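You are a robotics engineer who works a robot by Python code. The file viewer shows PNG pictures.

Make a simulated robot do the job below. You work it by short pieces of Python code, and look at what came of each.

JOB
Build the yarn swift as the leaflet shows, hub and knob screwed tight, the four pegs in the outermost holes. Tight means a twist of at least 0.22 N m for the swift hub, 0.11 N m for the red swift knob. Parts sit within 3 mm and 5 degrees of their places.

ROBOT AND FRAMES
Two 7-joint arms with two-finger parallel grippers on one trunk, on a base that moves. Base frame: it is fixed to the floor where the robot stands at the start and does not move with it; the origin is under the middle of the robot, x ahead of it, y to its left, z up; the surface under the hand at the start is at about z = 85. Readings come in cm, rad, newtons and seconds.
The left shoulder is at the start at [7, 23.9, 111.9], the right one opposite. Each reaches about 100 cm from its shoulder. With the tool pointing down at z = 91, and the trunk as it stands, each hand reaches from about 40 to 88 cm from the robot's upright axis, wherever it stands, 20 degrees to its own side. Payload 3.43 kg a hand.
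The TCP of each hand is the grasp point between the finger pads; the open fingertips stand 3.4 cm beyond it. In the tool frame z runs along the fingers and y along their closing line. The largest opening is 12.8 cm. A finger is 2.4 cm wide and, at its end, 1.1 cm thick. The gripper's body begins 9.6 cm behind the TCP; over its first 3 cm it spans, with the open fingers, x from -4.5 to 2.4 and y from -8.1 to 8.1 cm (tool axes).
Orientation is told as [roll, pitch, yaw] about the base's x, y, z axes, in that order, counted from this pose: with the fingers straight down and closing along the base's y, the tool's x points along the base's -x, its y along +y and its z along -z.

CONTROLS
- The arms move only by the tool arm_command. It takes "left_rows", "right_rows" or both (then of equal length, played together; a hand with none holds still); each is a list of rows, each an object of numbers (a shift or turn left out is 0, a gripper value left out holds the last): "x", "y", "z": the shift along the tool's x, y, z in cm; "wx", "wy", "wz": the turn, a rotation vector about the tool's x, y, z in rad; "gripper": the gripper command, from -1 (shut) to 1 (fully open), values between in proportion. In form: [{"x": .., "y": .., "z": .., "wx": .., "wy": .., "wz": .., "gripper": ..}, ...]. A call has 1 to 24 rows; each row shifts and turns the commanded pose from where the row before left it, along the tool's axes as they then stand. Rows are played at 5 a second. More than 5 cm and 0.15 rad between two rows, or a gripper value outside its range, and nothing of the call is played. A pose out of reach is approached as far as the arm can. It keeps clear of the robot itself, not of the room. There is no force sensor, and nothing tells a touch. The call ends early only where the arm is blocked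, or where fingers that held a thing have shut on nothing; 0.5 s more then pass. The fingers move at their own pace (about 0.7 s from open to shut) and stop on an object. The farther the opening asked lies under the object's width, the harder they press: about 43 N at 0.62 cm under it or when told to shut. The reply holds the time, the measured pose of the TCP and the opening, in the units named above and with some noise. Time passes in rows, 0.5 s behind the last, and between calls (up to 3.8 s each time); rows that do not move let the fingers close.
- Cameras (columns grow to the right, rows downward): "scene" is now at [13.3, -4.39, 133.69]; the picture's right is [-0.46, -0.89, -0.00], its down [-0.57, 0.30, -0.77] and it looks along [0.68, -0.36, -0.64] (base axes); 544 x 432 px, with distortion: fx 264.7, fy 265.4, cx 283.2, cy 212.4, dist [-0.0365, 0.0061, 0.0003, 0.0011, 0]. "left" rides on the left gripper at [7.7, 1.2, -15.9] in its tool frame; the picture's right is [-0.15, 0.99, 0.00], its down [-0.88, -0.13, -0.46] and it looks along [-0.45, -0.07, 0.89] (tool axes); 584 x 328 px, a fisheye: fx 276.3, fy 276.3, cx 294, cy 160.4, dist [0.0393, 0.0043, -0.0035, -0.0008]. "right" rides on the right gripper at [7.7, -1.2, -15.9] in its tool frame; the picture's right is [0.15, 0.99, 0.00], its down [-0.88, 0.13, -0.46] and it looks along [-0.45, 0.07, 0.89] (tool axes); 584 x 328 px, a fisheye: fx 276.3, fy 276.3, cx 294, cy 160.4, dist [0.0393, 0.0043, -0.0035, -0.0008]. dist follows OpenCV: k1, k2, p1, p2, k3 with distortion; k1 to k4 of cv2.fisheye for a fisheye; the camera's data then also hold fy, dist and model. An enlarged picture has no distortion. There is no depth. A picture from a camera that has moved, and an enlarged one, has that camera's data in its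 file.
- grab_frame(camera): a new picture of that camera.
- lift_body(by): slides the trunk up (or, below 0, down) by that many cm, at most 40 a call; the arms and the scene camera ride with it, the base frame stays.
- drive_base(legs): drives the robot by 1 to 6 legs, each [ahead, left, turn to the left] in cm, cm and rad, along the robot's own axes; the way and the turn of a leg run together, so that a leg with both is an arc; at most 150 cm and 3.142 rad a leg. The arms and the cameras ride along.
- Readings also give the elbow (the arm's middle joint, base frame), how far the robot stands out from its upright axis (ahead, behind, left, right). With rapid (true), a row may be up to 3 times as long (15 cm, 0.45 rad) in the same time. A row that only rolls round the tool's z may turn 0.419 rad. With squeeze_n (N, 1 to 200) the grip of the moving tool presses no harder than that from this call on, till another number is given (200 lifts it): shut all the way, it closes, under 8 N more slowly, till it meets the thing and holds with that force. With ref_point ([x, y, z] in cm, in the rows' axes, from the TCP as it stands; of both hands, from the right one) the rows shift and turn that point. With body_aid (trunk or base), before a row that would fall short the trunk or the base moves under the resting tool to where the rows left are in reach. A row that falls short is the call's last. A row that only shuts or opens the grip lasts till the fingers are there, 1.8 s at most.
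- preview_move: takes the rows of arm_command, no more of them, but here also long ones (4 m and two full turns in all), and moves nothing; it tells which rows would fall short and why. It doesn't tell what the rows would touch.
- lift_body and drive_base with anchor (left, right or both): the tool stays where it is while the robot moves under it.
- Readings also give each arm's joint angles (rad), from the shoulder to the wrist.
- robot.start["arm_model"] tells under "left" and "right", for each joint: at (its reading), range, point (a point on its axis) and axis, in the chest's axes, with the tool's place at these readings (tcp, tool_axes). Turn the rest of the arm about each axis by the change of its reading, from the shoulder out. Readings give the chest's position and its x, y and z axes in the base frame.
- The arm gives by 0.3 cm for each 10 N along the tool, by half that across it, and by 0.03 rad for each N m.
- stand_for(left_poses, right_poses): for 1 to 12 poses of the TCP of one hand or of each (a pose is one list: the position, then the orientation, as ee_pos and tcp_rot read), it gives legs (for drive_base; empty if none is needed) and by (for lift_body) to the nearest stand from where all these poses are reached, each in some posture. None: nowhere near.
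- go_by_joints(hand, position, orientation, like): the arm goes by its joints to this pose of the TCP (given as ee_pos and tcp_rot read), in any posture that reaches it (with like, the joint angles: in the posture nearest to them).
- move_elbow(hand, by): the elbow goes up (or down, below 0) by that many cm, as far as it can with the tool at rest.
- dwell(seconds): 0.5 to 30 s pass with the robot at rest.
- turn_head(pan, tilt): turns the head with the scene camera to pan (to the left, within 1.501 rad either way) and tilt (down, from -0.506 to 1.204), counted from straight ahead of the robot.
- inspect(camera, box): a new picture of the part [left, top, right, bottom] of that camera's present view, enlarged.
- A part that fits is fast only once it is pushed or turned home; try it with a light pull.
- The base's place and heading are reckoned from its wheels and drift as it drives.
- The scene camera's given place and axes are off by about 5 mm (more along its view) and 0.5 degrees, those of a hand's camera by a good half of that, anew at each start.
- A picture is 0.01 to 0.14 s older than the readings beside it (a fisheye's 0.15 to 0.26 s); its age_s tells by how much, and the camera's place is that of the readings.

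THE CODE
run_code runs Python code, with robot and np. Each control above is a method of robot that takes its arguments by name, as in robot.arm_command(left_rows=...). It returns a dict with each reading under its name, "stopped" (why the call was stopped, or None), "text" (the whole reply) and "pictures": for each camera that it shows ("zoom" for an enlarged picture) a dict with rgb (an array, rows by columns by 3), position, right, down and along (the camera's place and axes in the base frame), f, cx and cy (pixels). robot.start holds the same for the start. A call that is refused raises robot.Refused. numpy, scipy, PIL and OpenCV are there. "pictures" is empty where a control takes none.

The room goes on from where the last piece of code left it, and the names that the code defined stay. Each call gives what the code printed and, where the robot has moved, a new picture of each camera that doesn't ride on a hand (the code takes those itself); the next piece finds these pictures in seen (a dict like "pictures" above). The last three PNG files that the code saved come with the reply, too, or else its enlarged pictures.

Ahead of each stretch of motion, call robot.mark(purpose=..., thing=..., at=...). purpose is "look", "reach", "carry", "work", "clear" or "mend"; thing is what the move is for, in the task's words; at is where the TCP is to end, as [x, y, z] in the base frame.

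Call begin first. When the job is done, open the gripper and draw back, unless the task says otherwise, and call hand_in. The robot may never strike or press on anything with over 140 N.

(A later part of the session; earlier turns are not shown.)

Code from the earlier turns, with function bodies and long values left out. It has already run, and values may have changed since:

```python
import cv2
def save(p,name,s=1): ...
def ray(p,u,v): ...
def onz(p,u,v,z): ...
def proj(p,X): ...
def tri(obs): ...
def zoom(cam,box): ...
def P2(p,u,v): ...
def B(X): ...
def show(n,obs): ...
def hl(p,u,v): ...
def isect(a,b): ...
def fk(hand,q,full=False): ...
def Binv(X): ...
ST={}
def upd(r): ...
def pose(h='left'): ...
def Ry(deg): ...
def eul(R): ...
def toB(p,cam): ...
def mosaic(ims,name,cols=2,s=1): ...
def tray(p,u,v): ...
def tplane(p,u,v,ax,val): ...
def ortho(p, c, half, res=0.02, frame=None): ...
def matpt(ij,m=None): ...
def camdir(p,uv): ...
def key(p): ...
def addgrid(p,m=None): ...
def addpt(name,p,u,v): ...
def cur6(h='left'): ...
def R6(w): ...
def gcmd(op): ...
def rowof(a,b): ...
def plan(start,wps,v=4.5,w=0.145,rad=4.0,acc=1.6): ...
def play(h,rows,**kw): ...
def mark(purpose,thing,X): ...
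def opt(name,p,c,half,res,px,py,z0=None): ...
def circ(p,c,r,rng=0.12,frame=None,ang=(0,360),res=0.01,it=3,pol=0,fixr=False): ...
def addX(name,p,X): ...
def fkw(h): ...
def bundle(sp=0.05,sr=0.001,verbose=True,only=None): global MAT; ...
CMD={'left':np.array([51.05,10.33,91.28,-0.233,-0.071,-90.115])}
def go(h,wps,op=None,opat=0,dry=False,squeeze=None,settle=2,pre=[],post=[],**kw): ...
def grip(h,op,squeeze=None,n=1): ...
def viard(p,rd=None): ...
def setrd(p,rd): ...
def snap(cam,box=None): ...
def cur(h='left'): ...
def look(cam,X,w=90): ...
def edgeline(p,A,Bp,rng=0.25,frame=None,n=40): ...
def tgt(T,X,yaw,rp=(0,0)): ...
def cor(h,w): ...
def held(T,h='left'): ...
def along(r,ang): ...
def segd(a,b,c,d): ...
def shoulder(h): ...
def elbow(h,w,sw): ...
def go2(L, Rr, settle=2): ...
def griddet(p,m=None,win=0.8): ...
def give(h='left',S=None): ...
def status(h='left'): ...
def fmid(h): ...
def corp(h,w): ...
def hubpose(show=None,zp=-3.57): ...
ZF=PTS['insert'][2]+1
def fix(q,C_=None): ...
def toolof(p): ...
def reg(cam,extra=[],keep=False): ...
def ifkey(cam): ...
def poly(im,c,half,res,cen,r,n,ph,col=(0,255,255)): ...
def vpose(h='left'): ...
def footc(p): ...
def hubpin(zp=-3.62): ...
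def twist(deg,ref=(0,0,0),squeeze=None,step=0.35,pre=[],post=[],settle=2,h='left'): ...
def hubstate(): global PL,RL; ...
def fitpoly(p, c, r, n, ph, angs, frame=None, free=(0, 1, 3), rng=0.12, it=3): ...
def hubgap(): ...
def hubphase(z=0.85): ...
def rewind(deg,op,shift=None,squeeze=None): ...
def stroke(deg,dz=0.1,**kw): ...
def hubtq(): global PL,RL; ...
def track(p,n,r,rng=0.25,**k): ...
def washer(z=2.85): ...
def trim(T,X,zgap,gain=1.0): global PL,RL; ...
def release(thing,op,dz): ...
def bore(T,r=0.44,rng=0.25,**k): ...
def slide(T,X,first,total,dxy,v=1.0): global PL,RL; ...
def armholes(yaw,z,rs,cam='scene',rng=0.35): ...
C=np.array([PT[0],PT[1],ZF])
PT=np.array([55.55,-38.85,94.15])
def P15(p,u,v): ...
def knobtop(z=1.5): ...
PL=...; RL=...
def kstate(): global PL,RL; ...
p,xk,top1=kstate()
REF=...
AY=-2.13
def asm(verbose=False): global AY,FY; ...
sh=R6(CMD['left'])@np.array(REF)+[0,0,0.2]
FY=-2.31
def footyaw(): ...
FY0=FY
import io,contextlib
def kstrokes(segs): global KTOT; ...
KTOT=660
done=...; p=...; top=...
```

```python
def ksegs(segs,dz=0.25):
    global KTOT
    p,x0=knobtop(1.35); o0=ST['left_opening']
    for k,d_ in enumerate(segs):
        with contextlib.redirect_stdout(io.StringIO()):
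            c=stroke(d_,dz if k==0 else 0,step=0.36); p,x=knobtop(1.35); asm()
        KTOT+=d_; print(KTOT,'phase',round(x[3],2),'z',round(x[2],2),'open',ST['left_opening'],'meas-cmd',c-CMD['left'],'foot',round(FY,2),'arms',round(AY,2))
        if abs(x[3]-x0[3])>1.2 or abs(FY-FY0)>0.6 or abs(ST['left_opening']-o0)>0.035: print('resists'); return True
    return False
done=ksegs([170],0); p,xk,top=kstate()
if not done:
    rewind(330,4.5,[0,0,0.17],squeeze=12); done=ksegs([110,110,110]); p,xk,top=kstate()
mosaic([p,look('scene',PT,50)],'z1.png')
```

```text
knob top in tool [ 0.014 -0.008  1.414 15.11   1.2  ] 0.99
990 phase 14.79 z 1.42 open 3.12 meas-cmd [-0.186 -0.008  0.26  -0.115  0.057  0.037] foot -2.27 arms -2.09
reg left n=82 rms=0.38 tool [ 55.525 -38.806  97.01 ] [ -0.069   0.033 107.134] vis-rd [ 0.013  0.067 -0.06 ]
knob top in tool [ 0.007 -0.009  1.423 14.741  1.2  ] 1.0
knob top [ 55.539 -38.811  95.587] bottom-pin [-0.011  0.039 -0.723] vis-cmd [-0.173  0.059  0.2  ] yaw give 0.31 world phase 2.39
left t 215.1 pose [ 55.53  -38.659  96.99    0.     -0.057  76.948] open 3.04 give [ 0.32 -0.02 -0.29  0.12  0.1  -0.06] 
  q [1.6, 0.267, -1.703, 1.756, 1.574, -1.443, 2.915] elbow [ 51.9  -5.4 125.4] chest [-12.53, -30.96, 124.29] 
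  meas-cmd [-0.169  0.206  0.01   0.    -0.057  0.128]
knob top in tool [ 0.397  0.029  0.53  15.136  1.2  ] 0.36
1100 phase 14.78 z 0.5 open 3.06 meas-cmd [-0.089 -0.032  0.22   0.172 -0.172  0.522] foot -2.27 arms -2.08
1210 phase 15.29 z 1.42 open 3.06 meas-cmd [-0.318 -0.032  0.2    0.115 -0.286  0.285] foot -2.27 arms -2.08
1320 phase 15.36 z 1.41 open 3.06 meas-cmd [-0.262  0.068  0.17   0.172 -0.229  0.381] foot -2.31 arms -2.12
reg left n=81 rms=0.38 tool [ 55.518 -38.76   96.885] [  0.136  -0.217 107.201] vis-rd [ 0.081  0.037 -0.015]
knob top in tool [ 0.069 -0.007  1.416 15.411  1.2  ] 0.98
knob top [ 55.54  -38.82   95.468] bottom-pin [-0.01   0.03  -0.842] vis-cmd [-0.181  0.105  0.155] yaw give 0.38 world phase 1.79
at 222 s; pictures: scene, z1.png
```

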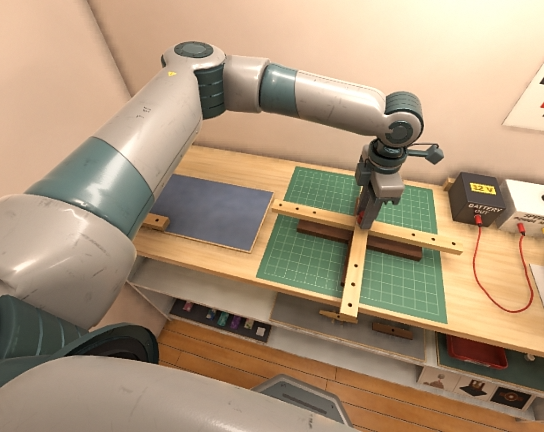

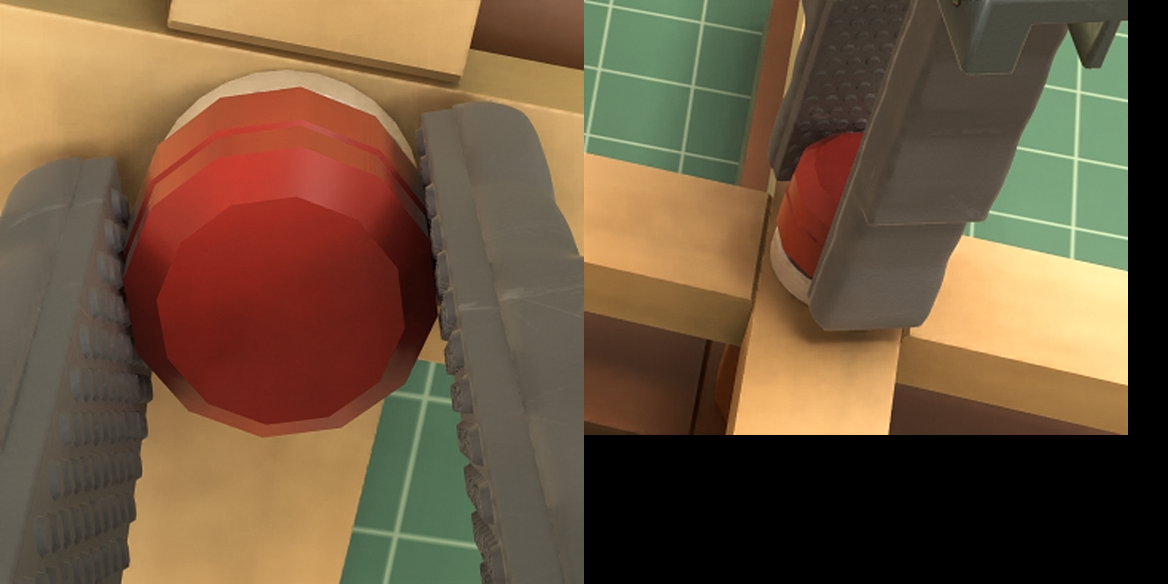

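```python
rewind(330,4.5,[0,-0.05,0.12],squeeze=14); done=ksegs([70,40,20,20,20,20,20,20,20,20,20,20],0.3)
upd(robot.dwell(seconds=0.5)); p,xk,top=kstate()
mosaic([p,look('scene',PT,50)],'z1.png')
```

```text
left t 227.4 pose [ 55.508 -38.94   96.94    0.229  -0.057  76.948] open 3.04 give [ 0.22 -0.37 -0.27  0.21  0.27 -0.05] 
  q [1.597, 0.264, -1.712, 1.751, 1.571, -1.433, 2.913] elbow [ 51.9  -5.5 125.2] chest [-12.45, -30.82, 124.69] 
  meas-cmd [-0.19  -0.025  0.09   0.229 -0.057  0.128]
knob top in tool [-0.062 -0.004  1.37  15.105  1.2  ] 0.98
1390 phase 15.13 z 1.37 open 3.04 meas-cmd [-0.224  0.004  0.36   0.115  0.172  0.514] foot -2.28 arms -2.09
1430 phase 12.14 z 1.33 open 2.98 meas-cmd [-0.119  0.037  0.34  -0.     0.115  0.464] foot -2.29 arms -2.11
resists
reg left n=99 rms=0.38 tool [ 55.531 -38.793  96.774] [  0.057   0.095 -32.748] vis-rd [-0.048  0.084 -0.116]
knob top in tool [-0.033 -0.004  1.31  12.132  1.2  ] 1.0
knob top [ 55.556 -38.812  95.465] bottom-pin [ 0.006  0.038 -0.845] vis-cmd [-0.168  0.122  0.224] yaw give 0.43 world phase 15.12
at 231 s; pictures: scene, z1.png
```

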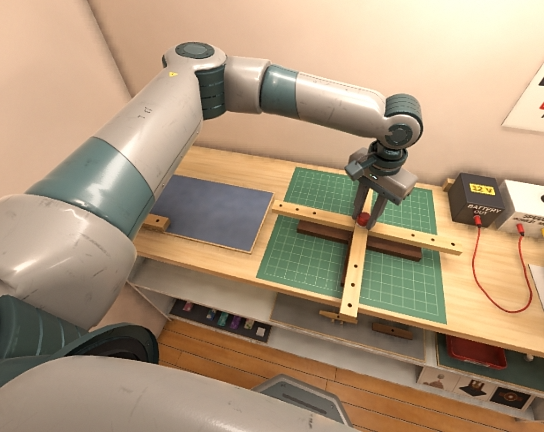

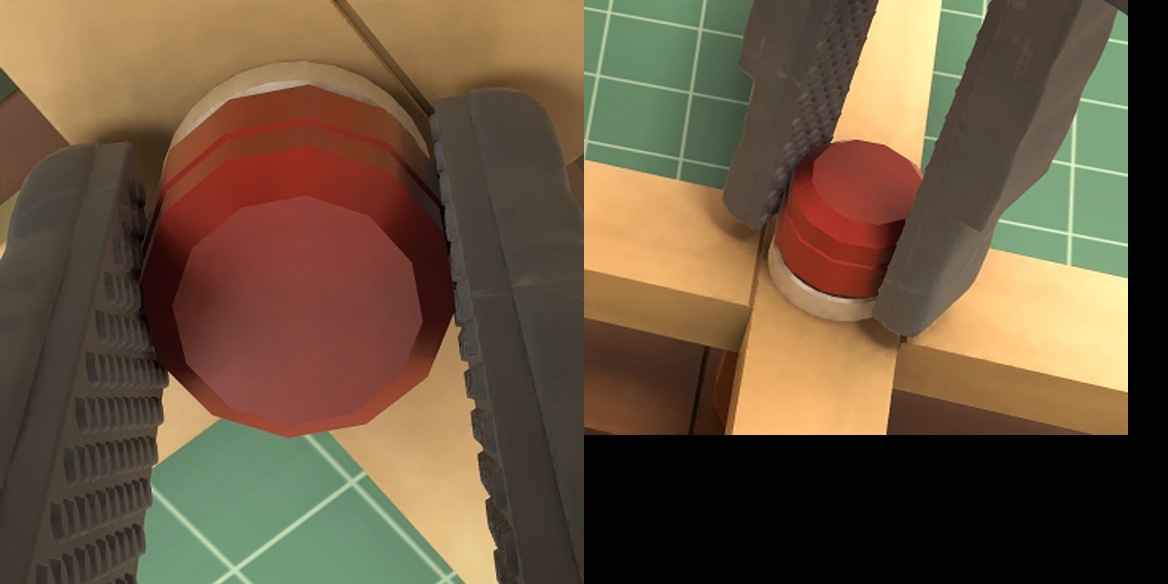

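```python
twist(4,step=0.05,settle=4); p,xk,top=kstate(); y1=eul(RL)[2]; asm()
grip('left',4.5,n=3); p,xk,top=kstate(); y2=eul(RL)[2]; print('spring back deg',y1-y2,'Nm',np.radians(y1-y2)/0.03)
save(p,'z1.png',0.5)
```

```text
left t 232.6 pose [ 55.61  -38.897  96.87    0.      0.057 -36.612] open 2.99 give [ 0.28 -0.28 -0.21  0.12  0.19 -0.  ] 
  q [1.592, 0.264, -1.71, 1.747, 1.566, -1.435, 0.927] elbow [ 51.9  -5.7 125.1] chest [-12.57, -30.84, 124.7] 
  meas-cmd [-0.089  0.018  0.32   0.     0.057  0.568]
reg left n=94 rms=0.39 tool [ 55.568 -38.81   96.752] [ -0.01    0.155 -36.685] vis-rd [-0.042  0.087 -0.118]
knob top in tool [ 0.014 -0.005  1.279  9.658  1.2  ] 1.0
knob top [ 55.551 -38.804  95.473] bottom-pin [ 0.001  0.046 -0.837] vis-cmd [-0.131  0.105  0.202] yaw give 0.5 world phase 13.66
arms yaw -2.1 centre [ 55.502 -38.81   92.28 ] span 24.0 foot yaw -2.29
left t 233.8 pose [ 55.607 -38.866  96.5    -0.      0.172 -36.612] open 4.51 give [ 0.28 -0.29 -0.27  0.04  0.19  0.03] 
  q [1.588, 0.264, -1.712, 1.749, 1.562, -1.435, 0.929] elbow [ 52.   -5.3 125. ] chest [-12.47, -30.91, 124.7] 
reg left n=93 rms=0.39 tool [ 55.581 -38.753  96.474] [  0.015   0.229 -36.668] vis-rd [-0.026  0.113 -0.026]
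knob top in tool [-0.103 -0.069  1.602  8.917  1.2  ] 0.34
knob top [ 55.618 -38.865  94.872] bottom-pin [ 0.068 -0.015 -1.438] vis-cmd [-0.118  0.162 -0.076] yaw give 0.51 world phase 14.42
spring back deg -0.017280060288797472 Nm -0.010053131566087937
at 234 s; pictures: scene, z1.png
```

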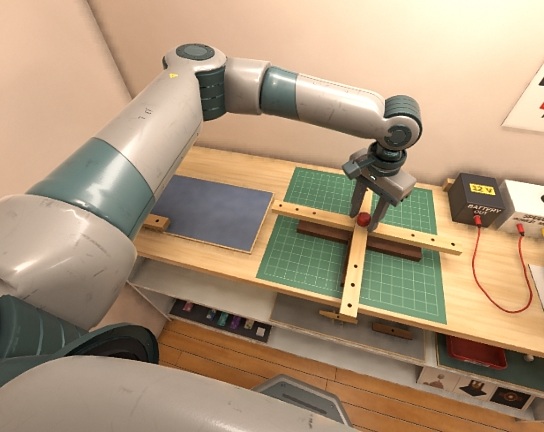

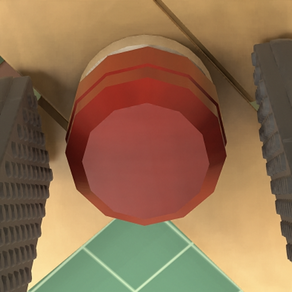

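```python
c0=CMD['left'].copy(); mark('clear','red swift knob',c0+[0,0,4.5,0,0,0])
go('left',[c0+[0,0,4.5,0,0,0]],settle=0)
PEG=[np.array([46.58,21.83+4.5*i,97.58]) for i in range(4)]
g=np.array([PEG[0][0]+0.25,PEG[0][1]+0.05,102.3,0,0,0])
mark('reach','first peg',[PEG[0][0],PEG[0][1],94.45])
go('left',[g+[1,-8,2,0,0,-3],g],op=2.9,opat=3,settle=3)
def pegtop(z,rng=0.3,xy=(0,0)):
    p=look('left',held([xy[0],xy[1],z]),80); Y,r_,q_,I=circ(p,[xy[0],xy[1],z],0.45,rng=rng,frame=toolof(p),pol=-1); print('peg top in tool',Y,r_,q_); return p,Y,I
P,R=pose(); p,Y,I=pegtop(P[2]-97.58)
asm(); mosaic([p,I,look('scene',PT,60)],'z1.png',3)
```

```text
left t 235.1 pose [ 55.569 -38.904 101.22   -0.      0.172 -36.612] open 4.51 give [ 0.27 -0.27 -0.17  0.12  0.22  0.03] 
  q [1.665, 0.267, -1.679, 1.754, 1.644, -1.473, 0.923] elbow [ 51.7  -5.4 128.2] chest [-12.53, -30.88, 124.39] 
  4 rows; meas-cmd [-0.13   0.011  0.17  -0.     0.172  0.568]
left t 239.6 pose [ 46.477  21.945 102.31   -0.286   0.057   0.172] open 3.02 give [ 0.28 -0.1  -0.12  0.08  0.22 -0.08] 
  q [1.691, 1.613, -1.639, 1.953, 1.588, -1.618, 0.429] elbow [ 14.2  32.7 124.4] chest [-12.53, -30.71, 124.41] 
  20 rows; meas-cmd [-0.353  0.065  0.01  -0.286  0.057  0.172]
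peg top in tool [-0.031  0.017  4.73 ] 0.486 0.28
arms yaw -2.09 centre [ 55.501 -38.81   92.28 ] span 24.0 foot yaw -2.28
at 240 s; pictures: scene, z1.png
```

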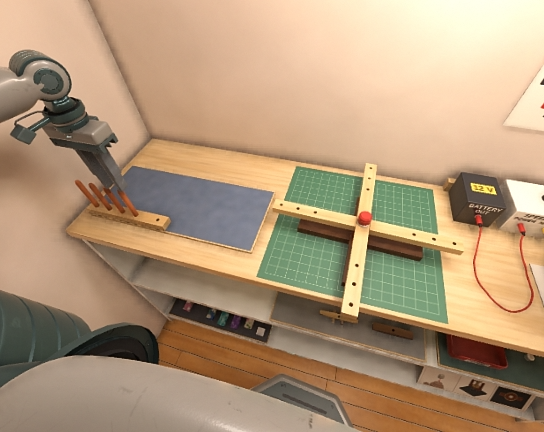

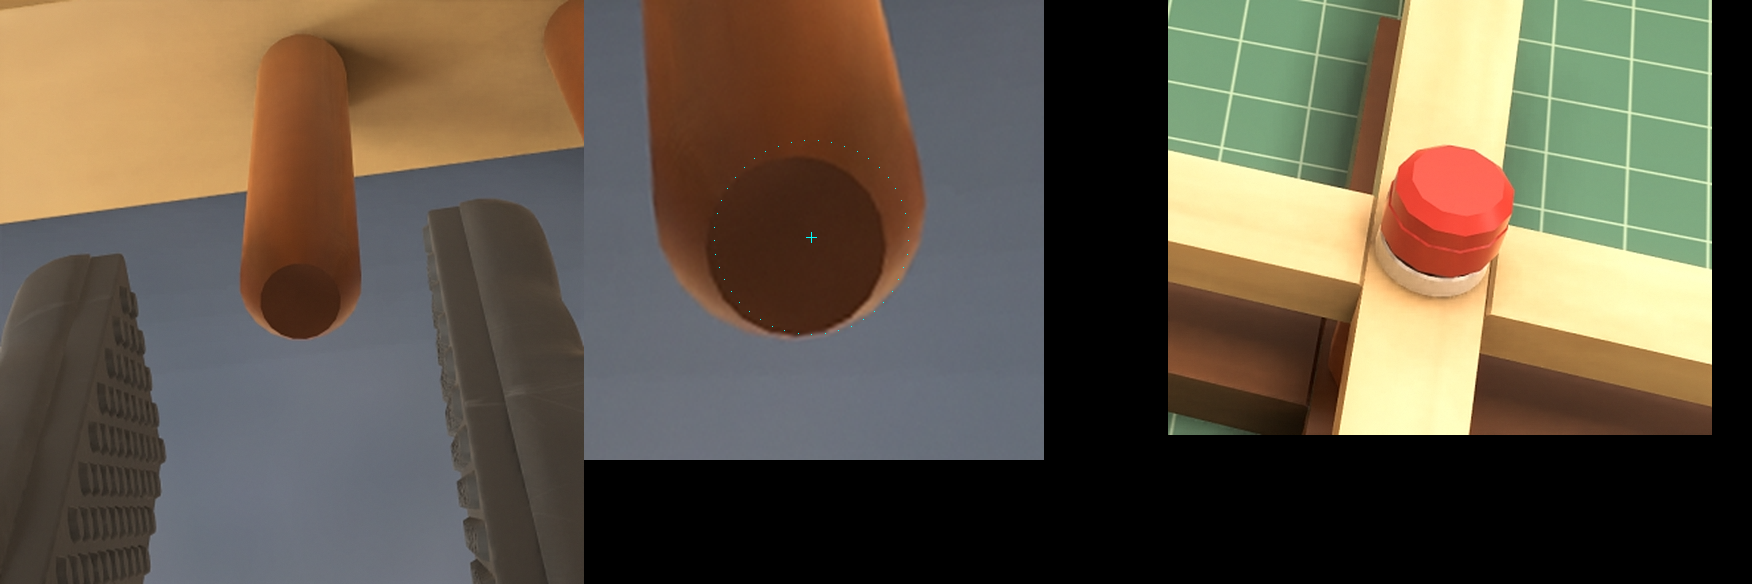

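```python
s_=look('scene',[PT[0],PT[1],95],45)
def knobscene():
    reg('scene'); s_=look('scene',[PT[0],PT[1],95],45); x,q=fitpoly(s_,[55.55,-38.82,95.45],1.2,12,14,np.arange(0,360,3),free=(0,1,3),rng=0.14); print('scene knob',x,q); return x
x=knobscene()
PEG0_CMD=CMD['left'].copy()
w=np.array([55.70,-38.88,96.8,0,0,-1.2])
mark('mend','red swift knob',w)
go('left',[w+[-1,6,5,0,0,0],w+[0,0,3,0,0,0],w],op=4.6,opat=3,rad=[4,1.5,0],v=[4.5,4.5,1.5],settle=3)
p,xk,top=kstate(); save(p,'z1.png',0.6)
```

```text
reg scene n=168 rms=0.15 [-0.018  0.007  0.001]
scene knob [ 55.521 -38.826  95.45   13.951   1.2  ] 0.8
left t 244.7 pose [ 55.542 -38.763  96.91   -0.229   0.     -0.802] open 4.63 give [ 0.36 -0.07 -0.31  0.12  0.17 -0.07] 
  q [1.609, 0.267, -1.723, 1.758, 1.578, -1.419, 1.559] elbow [ 52.   -5.2 125.6] chest [-12.56, -30.98, 124.54] 
  21 rows; meas-cmd [-0.158  0.117  0.11  -0.229  0.     0.398]
reg left n=78 rms=0.35 tool [ 55.524 -38.835  96.897] [-0.154 -0.047 -0.688] vis-rd [-0.018 -0.072 -0.013]
knob top in tool [-0.017  0.03   1.457 15.518  1.2  ] 1.0
knob top [ 55.542 -38.809  95.44 ] bottom-pin [-0.008  0.041 -0.87 ] vis-cmd [-0.176  0.045  0.097] yaw give 0.51 world phase 13.79
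at 245 s; pictures: scene, z1.png
```

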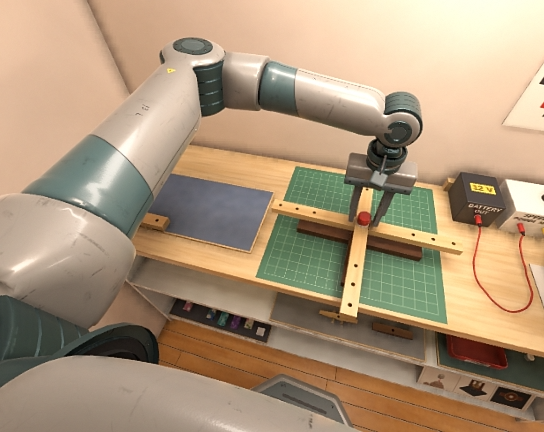

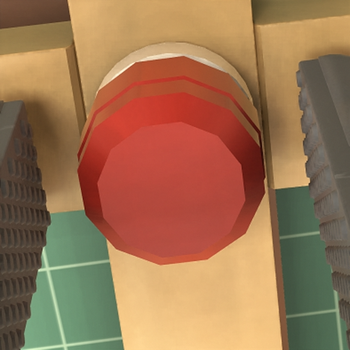

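```python
w=CMD['left']+[0,0,-0.3,0,0,0]; r0=rowof(CMD['left'],w); CMD['left']=w
twist(4,step=0.05,pre=[{'gripper':-1},r0],settle=4,squeeze=26); p,xk,top=kstate(); asm(); save(p,'z1.png',0.5)
```

```text
left t 247.2 pose [ 55.582 -38.833  96.94   -0.057   0.172  -4.584] open 3.0 give [ 0.31 -0.2  -0.18  0.12  0.21 -0.07] 
  q [1.606, 0.264, -1.721, 1.749, 1.58, -1.424, 1.487] elbow [ 52.1  -5.4 125.5] chest [-12.58, -30.86, 124.45] 
  meas-cmd [-0.118  0.047  0.44  -0.057  0.172  0.616]
reg left n=86 rms=0.36 tool [ 55.504 -38.788  96.837] [ 0.007  0.127 -4.56 ] vis-rd [-0.078  0.045 -0.103]
knob top in tool [-0.041 -0.004  1.371 15.401  1.2  ] 1.0
knob top [ 55.541 -38.795  95.466] bottom-pin [-0.009  0.055 -0.844] vis-cmd [-0.196  0.092  0.337] yaw give 0.64 world phase 10.04
arms yaw -2.1 centre [ 55.503 -38.799  92.28 ] span 24.0 foot yaw -2.3
at 247 s; pictures: scene, z1.png
```

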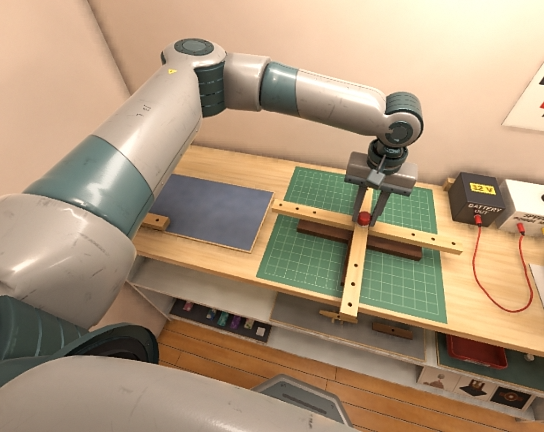

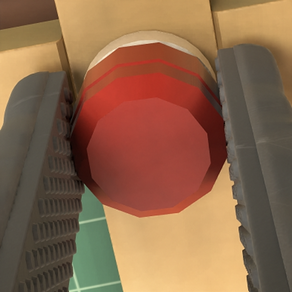

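```python
for k in range(6):
    with contextlib.redirect_stdout(io.StringIO()):
        twist(4,step=0.05,settle=4); p,xk,top=kstate(); asm()
    yv=eul(RL)[2]; gv=(yv-CMD['left'][5]+180)%360-180
    print(k,'give',round(gv,2),'rd',round(cur6()[5]-CMD['left'][5],2),'phase',round(xk[3],2),'z',round(xk[2],3),'world',round((yv-xk[3])%30,2),'top',top,'foot',round(FY,2),'arms',round(AY,2),ST['left_opening'])
    if gv>0.95 or xk[3]<13.8 or abs(FY+2.3)>0.4: break
save(p,'z1.png',0.5)
```

```text
0 give 0.77 rd 0.78 phase 15.45 z 1.371 world 6.13 top [ 55.543 -38.796  95.465] foot -2.3 arms -2.11 3.0
1 give 0.78 rd 0.77 phase 15.45 z 1.374 world 2.14 top [ 55.546 -38.798  95.46 ] foot -2.31 arms -2.12 3.0
2 give 1.48 rd 1.5 phase 12.67 z 1.366 world 1.61 top [ 55.548 -38.8    95.45 ] foot -2.32 arms -2.12 3.05
at 251 s; pictures: scene, z1.png
```

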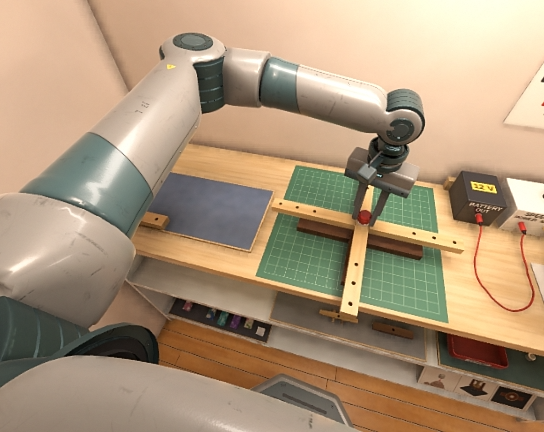

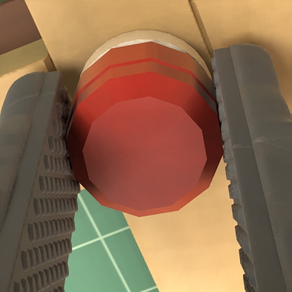

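```python
release('red swift knob',4.5,4.5)
mark('reach','first peg',[PEG[0][0],PEG[0][1],94.45])
g=PEG0_CMD.copy()
go('left',[g+[1,-8,2,0,0,-2],g],op=2.9,opat=3,settle=3)
def pegtop(z,rng=0.25,xy=(0,0)):
    p=look('left',held([xy[0],xy[1],z]),80); fr=toolof(p); best=None
    for dx in(-0.2,0,0.2):
        for dy in(-0.2,0,0.2):
            for pol in(1,-1):
                o=circ(p,[xy[0]+dx,xy[1]+dy,z],0.45,rng=0.13,frame=fr,pol=pol)
                sc=o[2]-abs(o[1]-0.45)*10
                if best is None or sc>best[0]: best=(sc,o)
    Y,r_,q_,I=best[1]; print('peg top in tool',Y,r_,q_); return p,Y,I,q_
P,R=pose(); p,Y,I,q_=pegtop(P[2]-97.58)
if q_>0.6 and np.hypot(Y[0],Y[1])<0.45:
    d=R@Y; c0=CMD['left'].copy()
    go('left',[c0+[d[0],d[1],-1.2,0,0,0],c0+[d[0],d[1],-7.85,0,0,0]],v=2.0,rad=0.6,post=[{'x':0.0},{'gripper':-1}],squeeze=40,settle=2)
    P,R=pose(); p,Y,I,q_=pegtop(P[2]-97.58)
mosaic([snap('left',[225,70,365,210]),I,look('scene',PEG[0]-[0,0,6],60)],'z1.png',3)
```

```text
left t 252.8 pose [ 55.566 -38.796 101.1    -0.057   0.229 -16.616] open 4.54 give [ 0.26 -0.22 -0.29  0.1   0.34  0.09] 
  q [1.679, 0.269, -1.686, 1.759, 1.656, -1.466, 1.272] elbow [ 51.7  -5.4 128.2] chest [-12.44, -30.93, 123.97] 
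  5 rows; meas-cmd [-0.134  0.084  0.1   -0.057  0.229  0.584]
left t 257.7 pose [ 46.364  21.854 102.28    0.115   0.172   0.115] open 2.93 give [ 0.25 -0.24 -0.09  0.15  0.24  0.08] 
  q [1.703, 1.614, -1.665, 1.96, 1.578, -1.609, 0.431] elbow [ 14.4  33.  124.5] chest [-12.45, -30.63, 124.86] 
  20 rows; meas-cmd [-0.466 -0.026 -0.02   0.115  0.172  0.115]
peg top in tool [-0.278 -0.059  4.7  ] 0.45 1.0
left t 260.3 pose [46.732 21.728 94.42   0.229  0.286  0.115] open 1.28 give [ 0.21 -0.31 -0.18  0.17  0.28  0.01] 
  q [1.566, 1.59, -1.751, 1.936, 1.501, -1.401, 0.438] elbow [ 15.   32.4 124.3] chest [-12.44, -30.61, 124.86] 
  10 rows; meas-cmd [-0.361 -0.102 -0.03   0.229  0.286  0.115]
peg top in tool [ 0.14  -0.009 -3.16 ] 0.45 0.65
at 260 s; pictures: scene, z1.png
```

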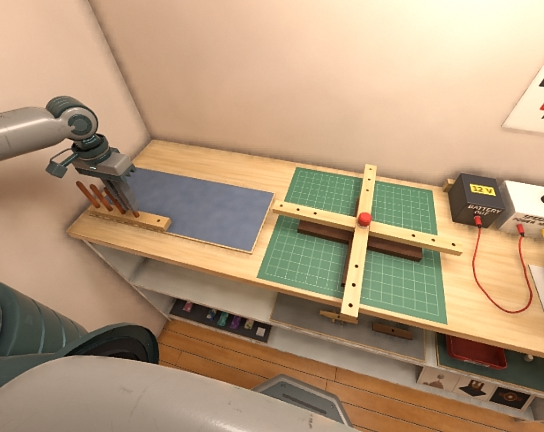

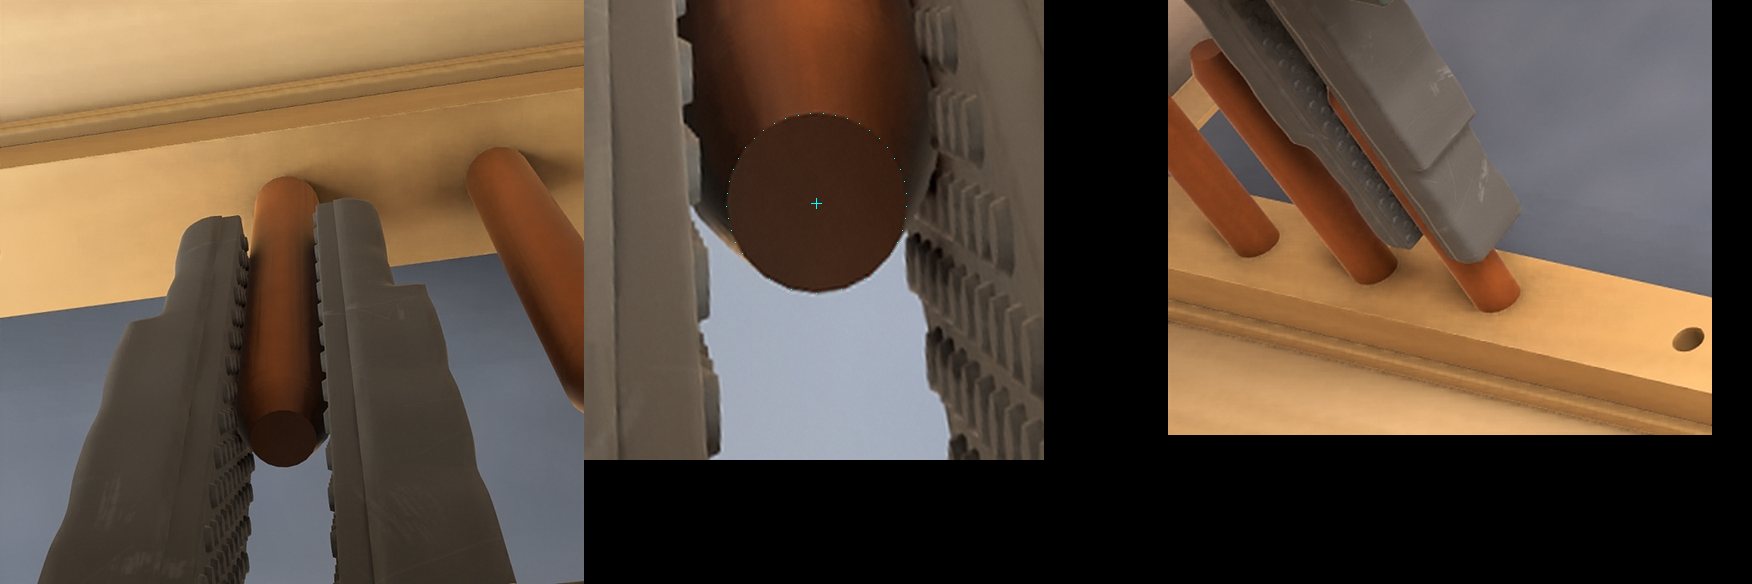

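```python
Cc=asm(); C=np.array([Cc[0],Cc[1],ZF])
def hole(ang):
    with contextlib.redirect_stdout(io.StringIO()): Hs,_=armholes(AY+ang,92.28,[21])
    return Hs[0]
H=hole(-90); print(H)
w=np.array([H[0]+0.12+0.2,H[1]-0.06,102.0,0,0,0]); c0=CMD['left'].copy()
wps=[c0+[0,0,6,0,0,0],[49,-4,107.5,0,0,0],w+[-0.5,7,5.5,0,0,0],w+[0,0,2.5,0,0,0],w]
kw=dict(rad=[2.5,6,4,1.2,0],v=[2.5,4.8,4.8,4.5,3])
go('left',wps,dry=True,**kw)
mark('carry','first peg',[H[0],H[1],99.6])
go('left',wps,settle=3,**kw)
PL,RL=reg('left'); print('vis-cmd',PL-CMD['left'][:3]); p,Y,I,q_=pegtop(-3.16,xy=(0.14,0))
reg('scene'); s_=look('scene',H+[0,0,1.5],45); pl=look('left',H+[0,0,1.5],70); mosaic([pl,s_],'z1.png',2,1.5)
```

```text
arms yaw -2.12 centre [ 55.507 -38.8    92.28 ] span 24.0 foot yaw -2.31
[ 54.719 -59.771  92.28 ]
23 every row is in reach
left t 266.8 pose [ 55.06  -59.689 102.03    0.115   0.057   0.057] open 1.28 give [ 0.16 -0.25 -0.28  0.06  0.19 -0.05] 
  q [1.674, -0.234, -1.691, 1.18, 1.717, -1.477, 1.487] elbow [ 48.7 -26.1 128.3] chest [-12.49, -30.99, 124.73] 
  23 rows; meas-cmd [0.021 0.142 0.03  0.115 0.057 0.057]
reg left n=46 rms=0.32 tool [ 55.122 -59.654 101.95 ] [0.092 0.073 0.142] vis-rd [ 0.062  0.035 -0.08 ]
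vis-cmd [ 0.083  0.177 -0.05 ]
peg top in tool [ 0.127 -0.005 -3.16 ] 0.447 0.47
reg scene n=169 rms=0.15 [-0.017  0.006 -0.   ]
at 267 s; pictures: scene, z1.png
```

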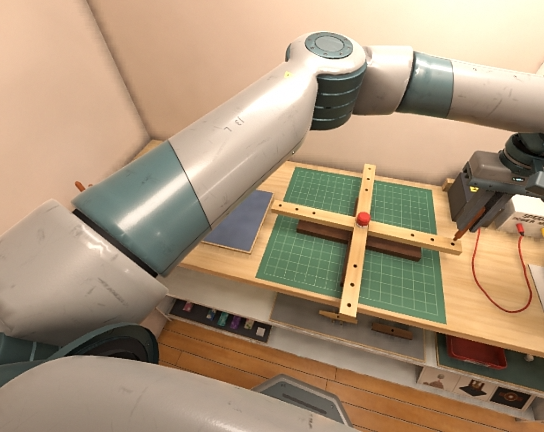

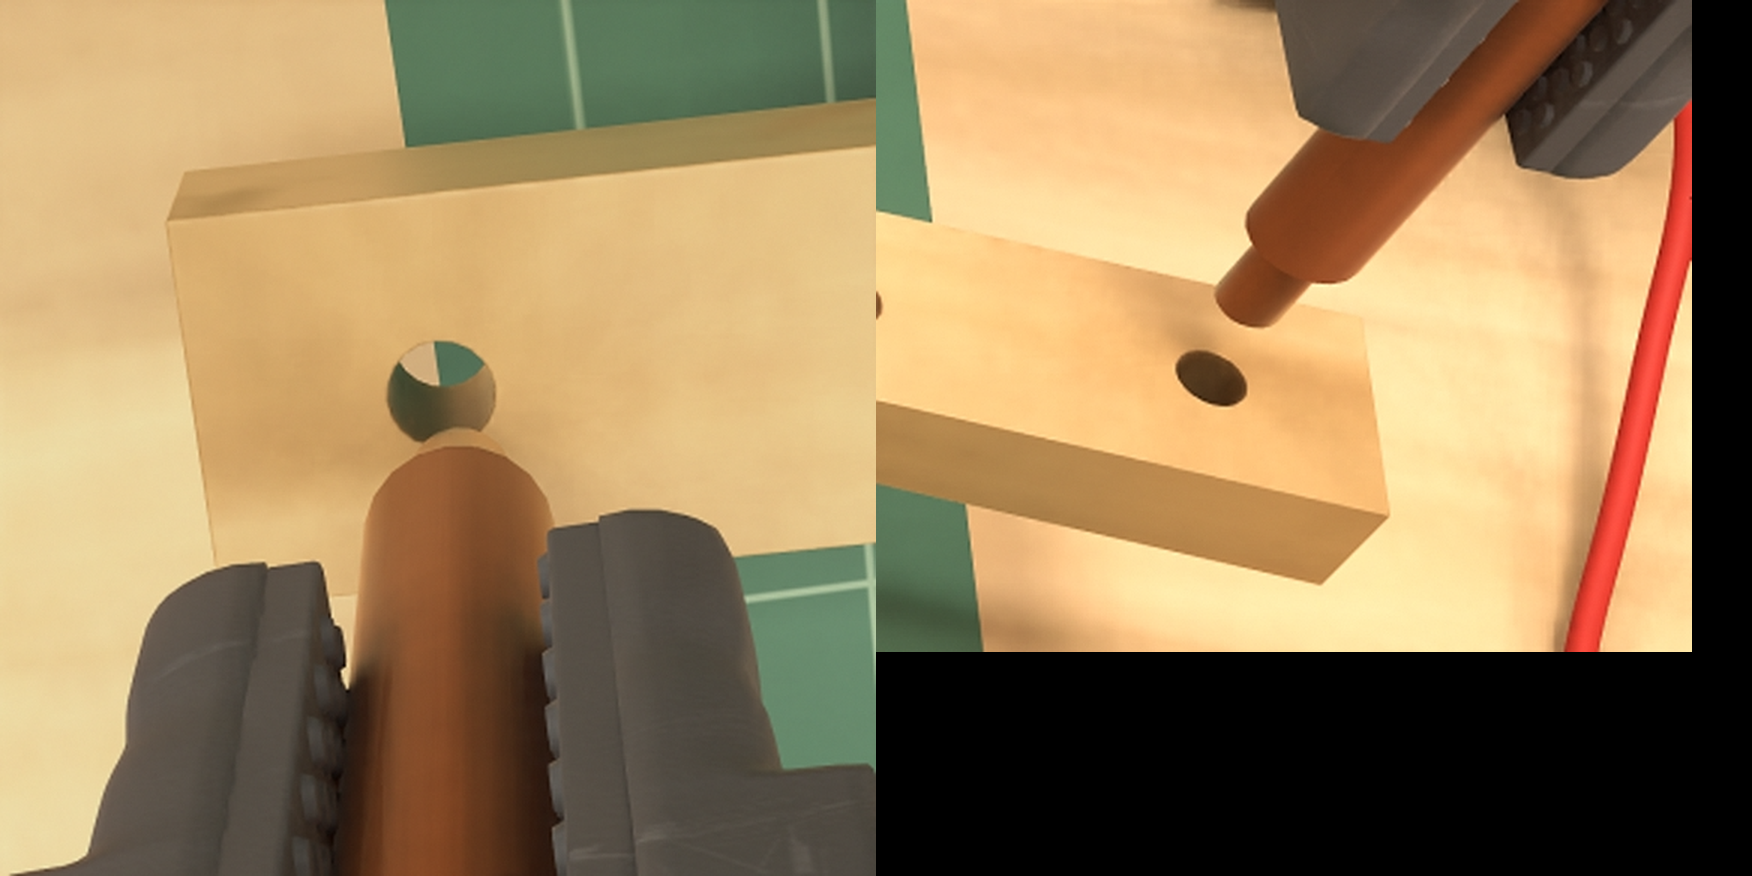

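```python
def arc(p,X,r,half,rng=0.1,fixr=True):
    o=p['position']; a=np.degrees(np.arctan2(o[1]-X[1],o[0]-X[0]))
    return circ(p,X,r,rng=rng,ang=(a-half,a+half),fixr=fixr)
ims=[]
for nm,T,r_,hl_ in [('shoulder',[0.1,0,6.85],0.7,70),('tenon',[0.1,0,8.3],0.4,38)]:
    X=PL+RL@T
    for it in range(2):
        a=arc(pl,X,r_,hl_,0.12 if nm=='shoulder' else 0.08); b=arc(s_,X,r_,80,0.2); X,e=tri([(pl,*proj(pl,a[0])[0]),(s_,*proj(s_,b[0])[0])])
        print(nm,a[:3],b[:3],X,e,RL.T@(X-PL),arc(s_,b[0],r_,88,0.06,False)[1])
    ims+=[a[3].resize((400,400)),b[3].resize((400,400))]
Ya,r1,q1,I1=circ(pl,H,0.43,rng=0.15,ang=(50,310),pol=1); Yb,r2,q2,I2=circ(s_,H,0.43,rng=0.15,pol=1); print(Ya,r1,q1,Yb,r2,q2,tri([(pl,*proj(pl,Ya)[0]),(s_,*proj(s_,Yb)[0])]))
mosaic(ims,'z1.png',4)
```

```text
shoulder (array([ 55.03 , -59.649,  95.1  ]), 0.7, 1.0) (array([ 55.018, -59.651,  95.1  ]), 0.7, 0.91) [ 55.028 -59.652  95.093] [0.0, 0.0] [ 0.085 -0.01   6.857] 0.689
shoulder (array([ 55.031, -59.649,  95.093]), 0.7, 1.0) (array([ 55.023, -59.655,  95.093]), 0.7, 0.89) [ 55.028 -59.652  95.093] [0.0, 0.0] [ 0.085 -0.01   6.857] 0.689
tenon (array([ 55.022, -59.645,  93.65 ]), 0.4, 1.0) (array([ 54.994, -59.629,  93.65 ]), 0.4, 0.85) [ 55.032 -59.65   93.608] [0.0, 0.0] [ 0.079 -0.01   8.342] 0.382
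tenon (array([ 55.034, -59.648,  93.608]), 0.4, 1.0) (array([ 55.028, -59.652,  93.608]), 0.4, 0.85) [ 55.032 -59.651  93.607] [0.0, 0.0] [ 0.079 -0.01   8.343] 0.383
[ 54.732 -59.759  92.28 ] 0.437 0.85 [ 54.728 -59.774  92.28 ] 0.43 1.0 (array([ 54.724, -59.763,  92.291]), [0.01, 0.01])
at 267 s; pictures: z1.png
```

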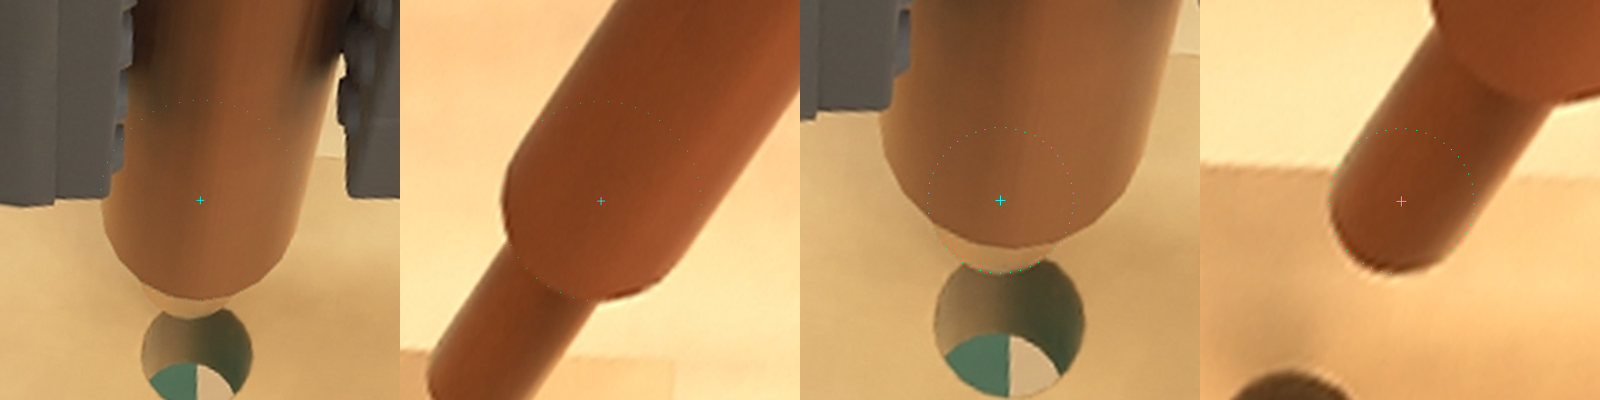

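```python
PGT=np.array([0.08,-0.01,8.5]); H=np.array([54.727,-59.763,92.29])
def pegoff():
    global PL,RL
    with contextlib.redirect_stdout(io.StringIO()): PL,RL=reg('left')
    e=PL+RL@PGT-H; print('tip-hole',e,'vis-cmd',PL-CMD['left'][:3],'rpy',eul(RL)); return e
go('left',[CMD['left']+[-0.22,-0.1,-0.85,0,0,0]],v=0.5); e=pegoff()
mosaic([look('left',H+[0,0,1],70),look('scene',H+[0,0,1],45)],'z1.png')
```

```text
left t 267.9 pose [ 54.977 -59.724 101.26    0.115   0.057   0.057] open 1.28 give [ 0.31 -0.19 -0.31  0.28  0.11 -0.15] 
  q [1.663, -0.234, -1.696, 1.187, 1.709, -1.466, 1.496] elbow [ 48.7 -26.4 128.2] chest [-12.49, -30.98, 124.73] 
  5 rows; meas-cmd [0.158 0.207 0.11  0.115 0.057 0.057]
tip-hole [0.043 0.005 0.347] vis-cmd [ 0.04   0.17  -0.013] rpy [0.082 0.066 0.105]
at 268 s; pictures: scene, z1.png
```

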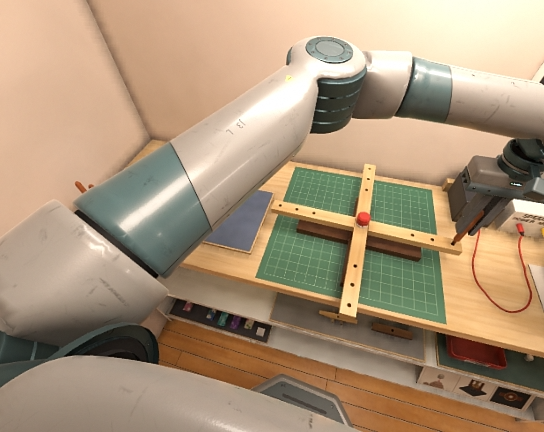

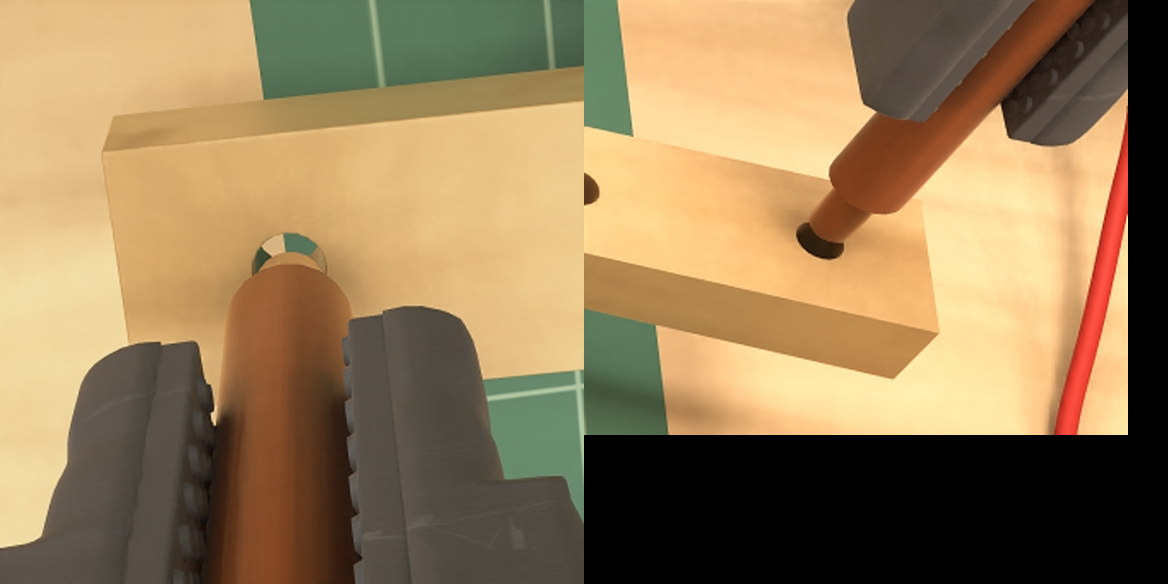

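```python
reg('scene'); SB=look('scene',H+[0,0,1],45); K=onz(SB,355,333,92.29); print(K)
go('left',[CMD['left']+[-0.02,0,-1.2,0,0,0]],v=0.4); e=pegoff(); reg('scene')
s_=look('scene',H+[0,0,1],45)
mosaic([look('left',H+[0,0,1],70),s_,ortho(SB,K,1.2,0.005),ortho(s_,K,1.2,0.005)],'z1.png',4,0.8)
```

```text
reg scene n=168 rms=0.15 [-0.016  0.001  0.003]
[ 53.03  -61.698  92.29 ]
left t 269.5 pose [ 54.854 -59.819 100.17    0.115   0.057   0.057] open 1.28 give [ 0.29 -0.21 -0.26  0.21  0.15 -0.11] 
  q [1.646, -0.237, -1.705, 1.187, 1.695, -1.456, 1.499] elbow [ 48.7 -26.7 127.6] chest [-12.49, -30.98, 124.73] 
  6 rows; meas-cmd [0.055 0.111 0.22  0.115 0.057 0.057]
tip-hole [-0.034  0.024 -0.795] vis-cmd [-0.018  0.186  0.045] rpy [0.11  0.053 0.14 ]
reg scene n=169 rms=0.15 [-0.017  0.003  0.001]
at 269 s; pictures: scene, z1.png
```

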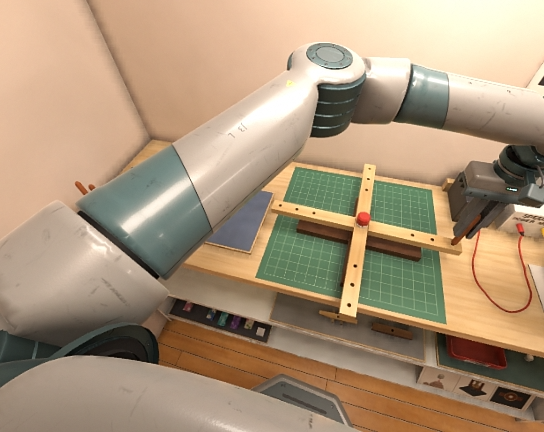

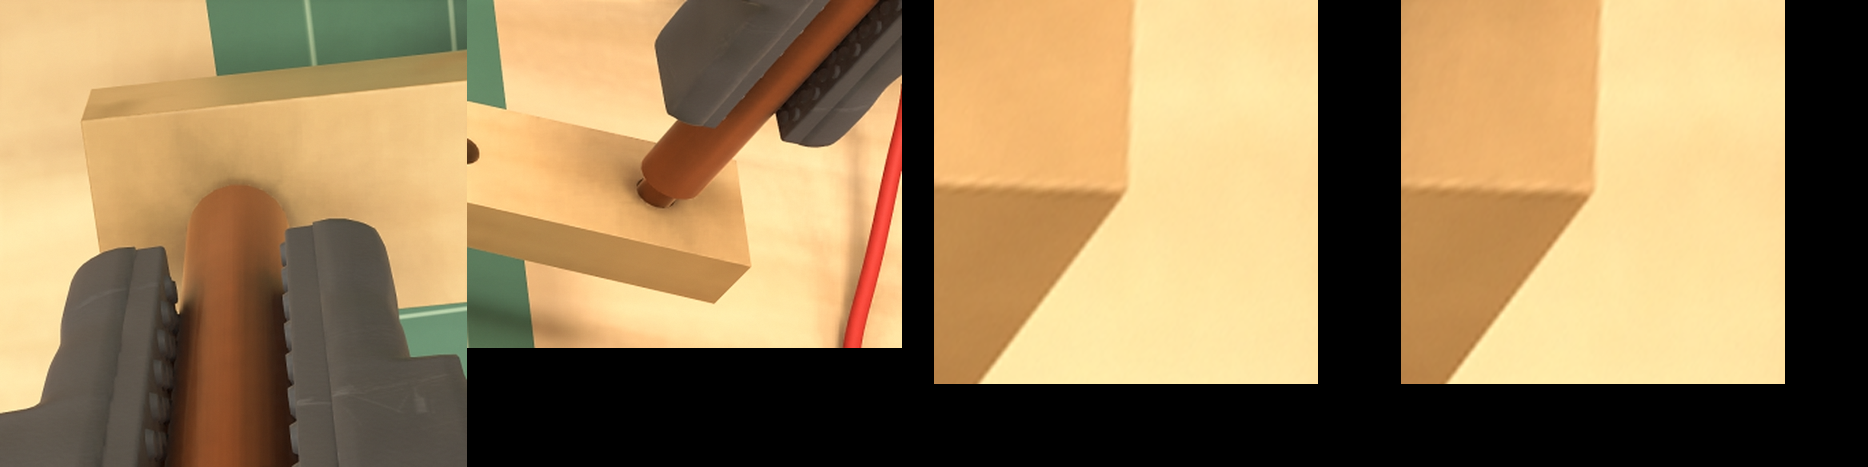

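```python
mark('work','first peg',[H[0],H[1],99.1])
go('left',[CMD['left']+[0.02,0,-1.08,0,0,0]],v=0.35); e=pegoff(); reg('scene')
s_=look('scene',H+[0,0,1],45)
mosaic([look('left',H+[0,0,1],70),s_,ortho(SB,K,1.2,0.005),ortho(s_,K,1.2,0.005)],'z1.png',4,0.8)
```

```text
left t 270.7 pose [ 54.76  -59.903  98.95    0.115   0.057   0.057] open 1.28 give [ 0.3  -0.25 -0.29  0.2   0.13 -0.16] 
  q [1.628, -0.239, -1.714, 1.187, 1.681, -1.445, 1.503] elbow [ 48.9 -26.8 126.6] chest [-12.49, -30.98, 124.73] 
  6 rows; meas-cmd [-0.059  0.028  0.08   0.115  0.057  0.057]
tip-hole [-0.128 -0.034 -1.89 ] vis-cmd [-0.133  0.119  0.03 ] rpy [0.167 0.046 0.143]
reg scene n=166 rms=0.15 [-0.016  0.002  0.002]
at 271 s; pictures: scene, z1.png
```

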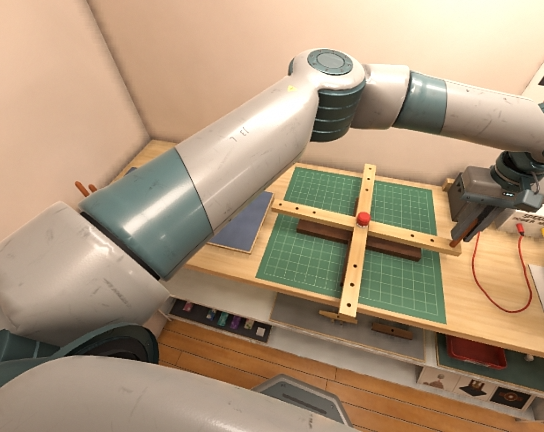

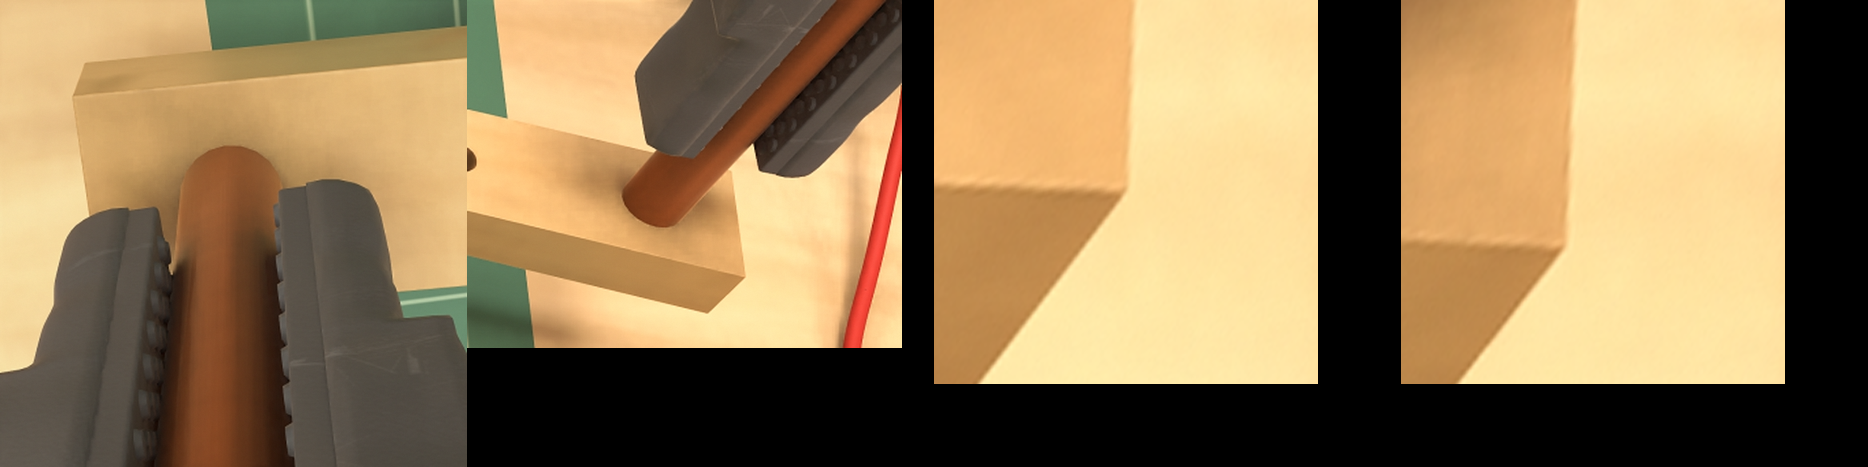

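```python
def armend(SBp,K):
    with contextlib.redirect_stdout(io.StringIO()): reg('scene')
    s_=look('scene',H+[0,0,1],45); A=ortho(SBp,K,0.6,0.01).astype(np.float32); Bm=ortho(s_,K,2.0,0.01).astype(np.float32)
    M=cv2.matchTemplate(Bm,A,cv2.TM_CCOEFF_NORMED); i,j=np.unravel_index(M.argmax(),M.shape); d=np.array([(140-i)*.01,(140-j)*.01]); v=(K-s_['position']); sl=v[:2]/-v[2]
    u=(K-C)[:2]; u/=np.linalg.norm(u); t=np.array([-u[1],u[0]]); sol=np.linalg.solve(np.array([sl,t]).T,d); print('arm end dz, tangential',sol,'ncc',round(float(M.max()),2)); return s_,sol
armend(SB,K)
go('left',[CMD['left']+[0.05,0,0.65,0,0,0]],v=0.35); e=pegoff(); s_,sol=armend(SB,K); print('shoulder above rest',e[2]+1.643)
mosaic([look('left',H+[0,0,1],70),s_],'z1.png')
```

```text
arm end dz, tangential [-0.282 -0.135] ncc 0.98
left t 271.8 pose [ 54.823 -59.746  99.61    0.229   0.057   0.057] open 1.28 give [ 0.09 -0.18 -0.29  0.15  0.19 -0.23] 
  q [1.646, -0.241, -1.723, 1.18, 1.702, -1.443, 1.496] elbow [ 48.6 -26.5 127.6] chest [-12.43, -30.96, 124.78] 
  5 rows; meas-cmd [-0.046  0.185  0.09   0.229  0.057  0.057]
tip-hole [ 0.076 -0.027 -1.313] vis-cmd [ 0.017  0.125 -0.043] rpy [0.178 0.021 0.164]
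arm end dz, tangential [0.384 0.047] ncc 0.98
shoulder above rest 0.3303154257090022
at 272 s; pictures: scene, z1.png
```

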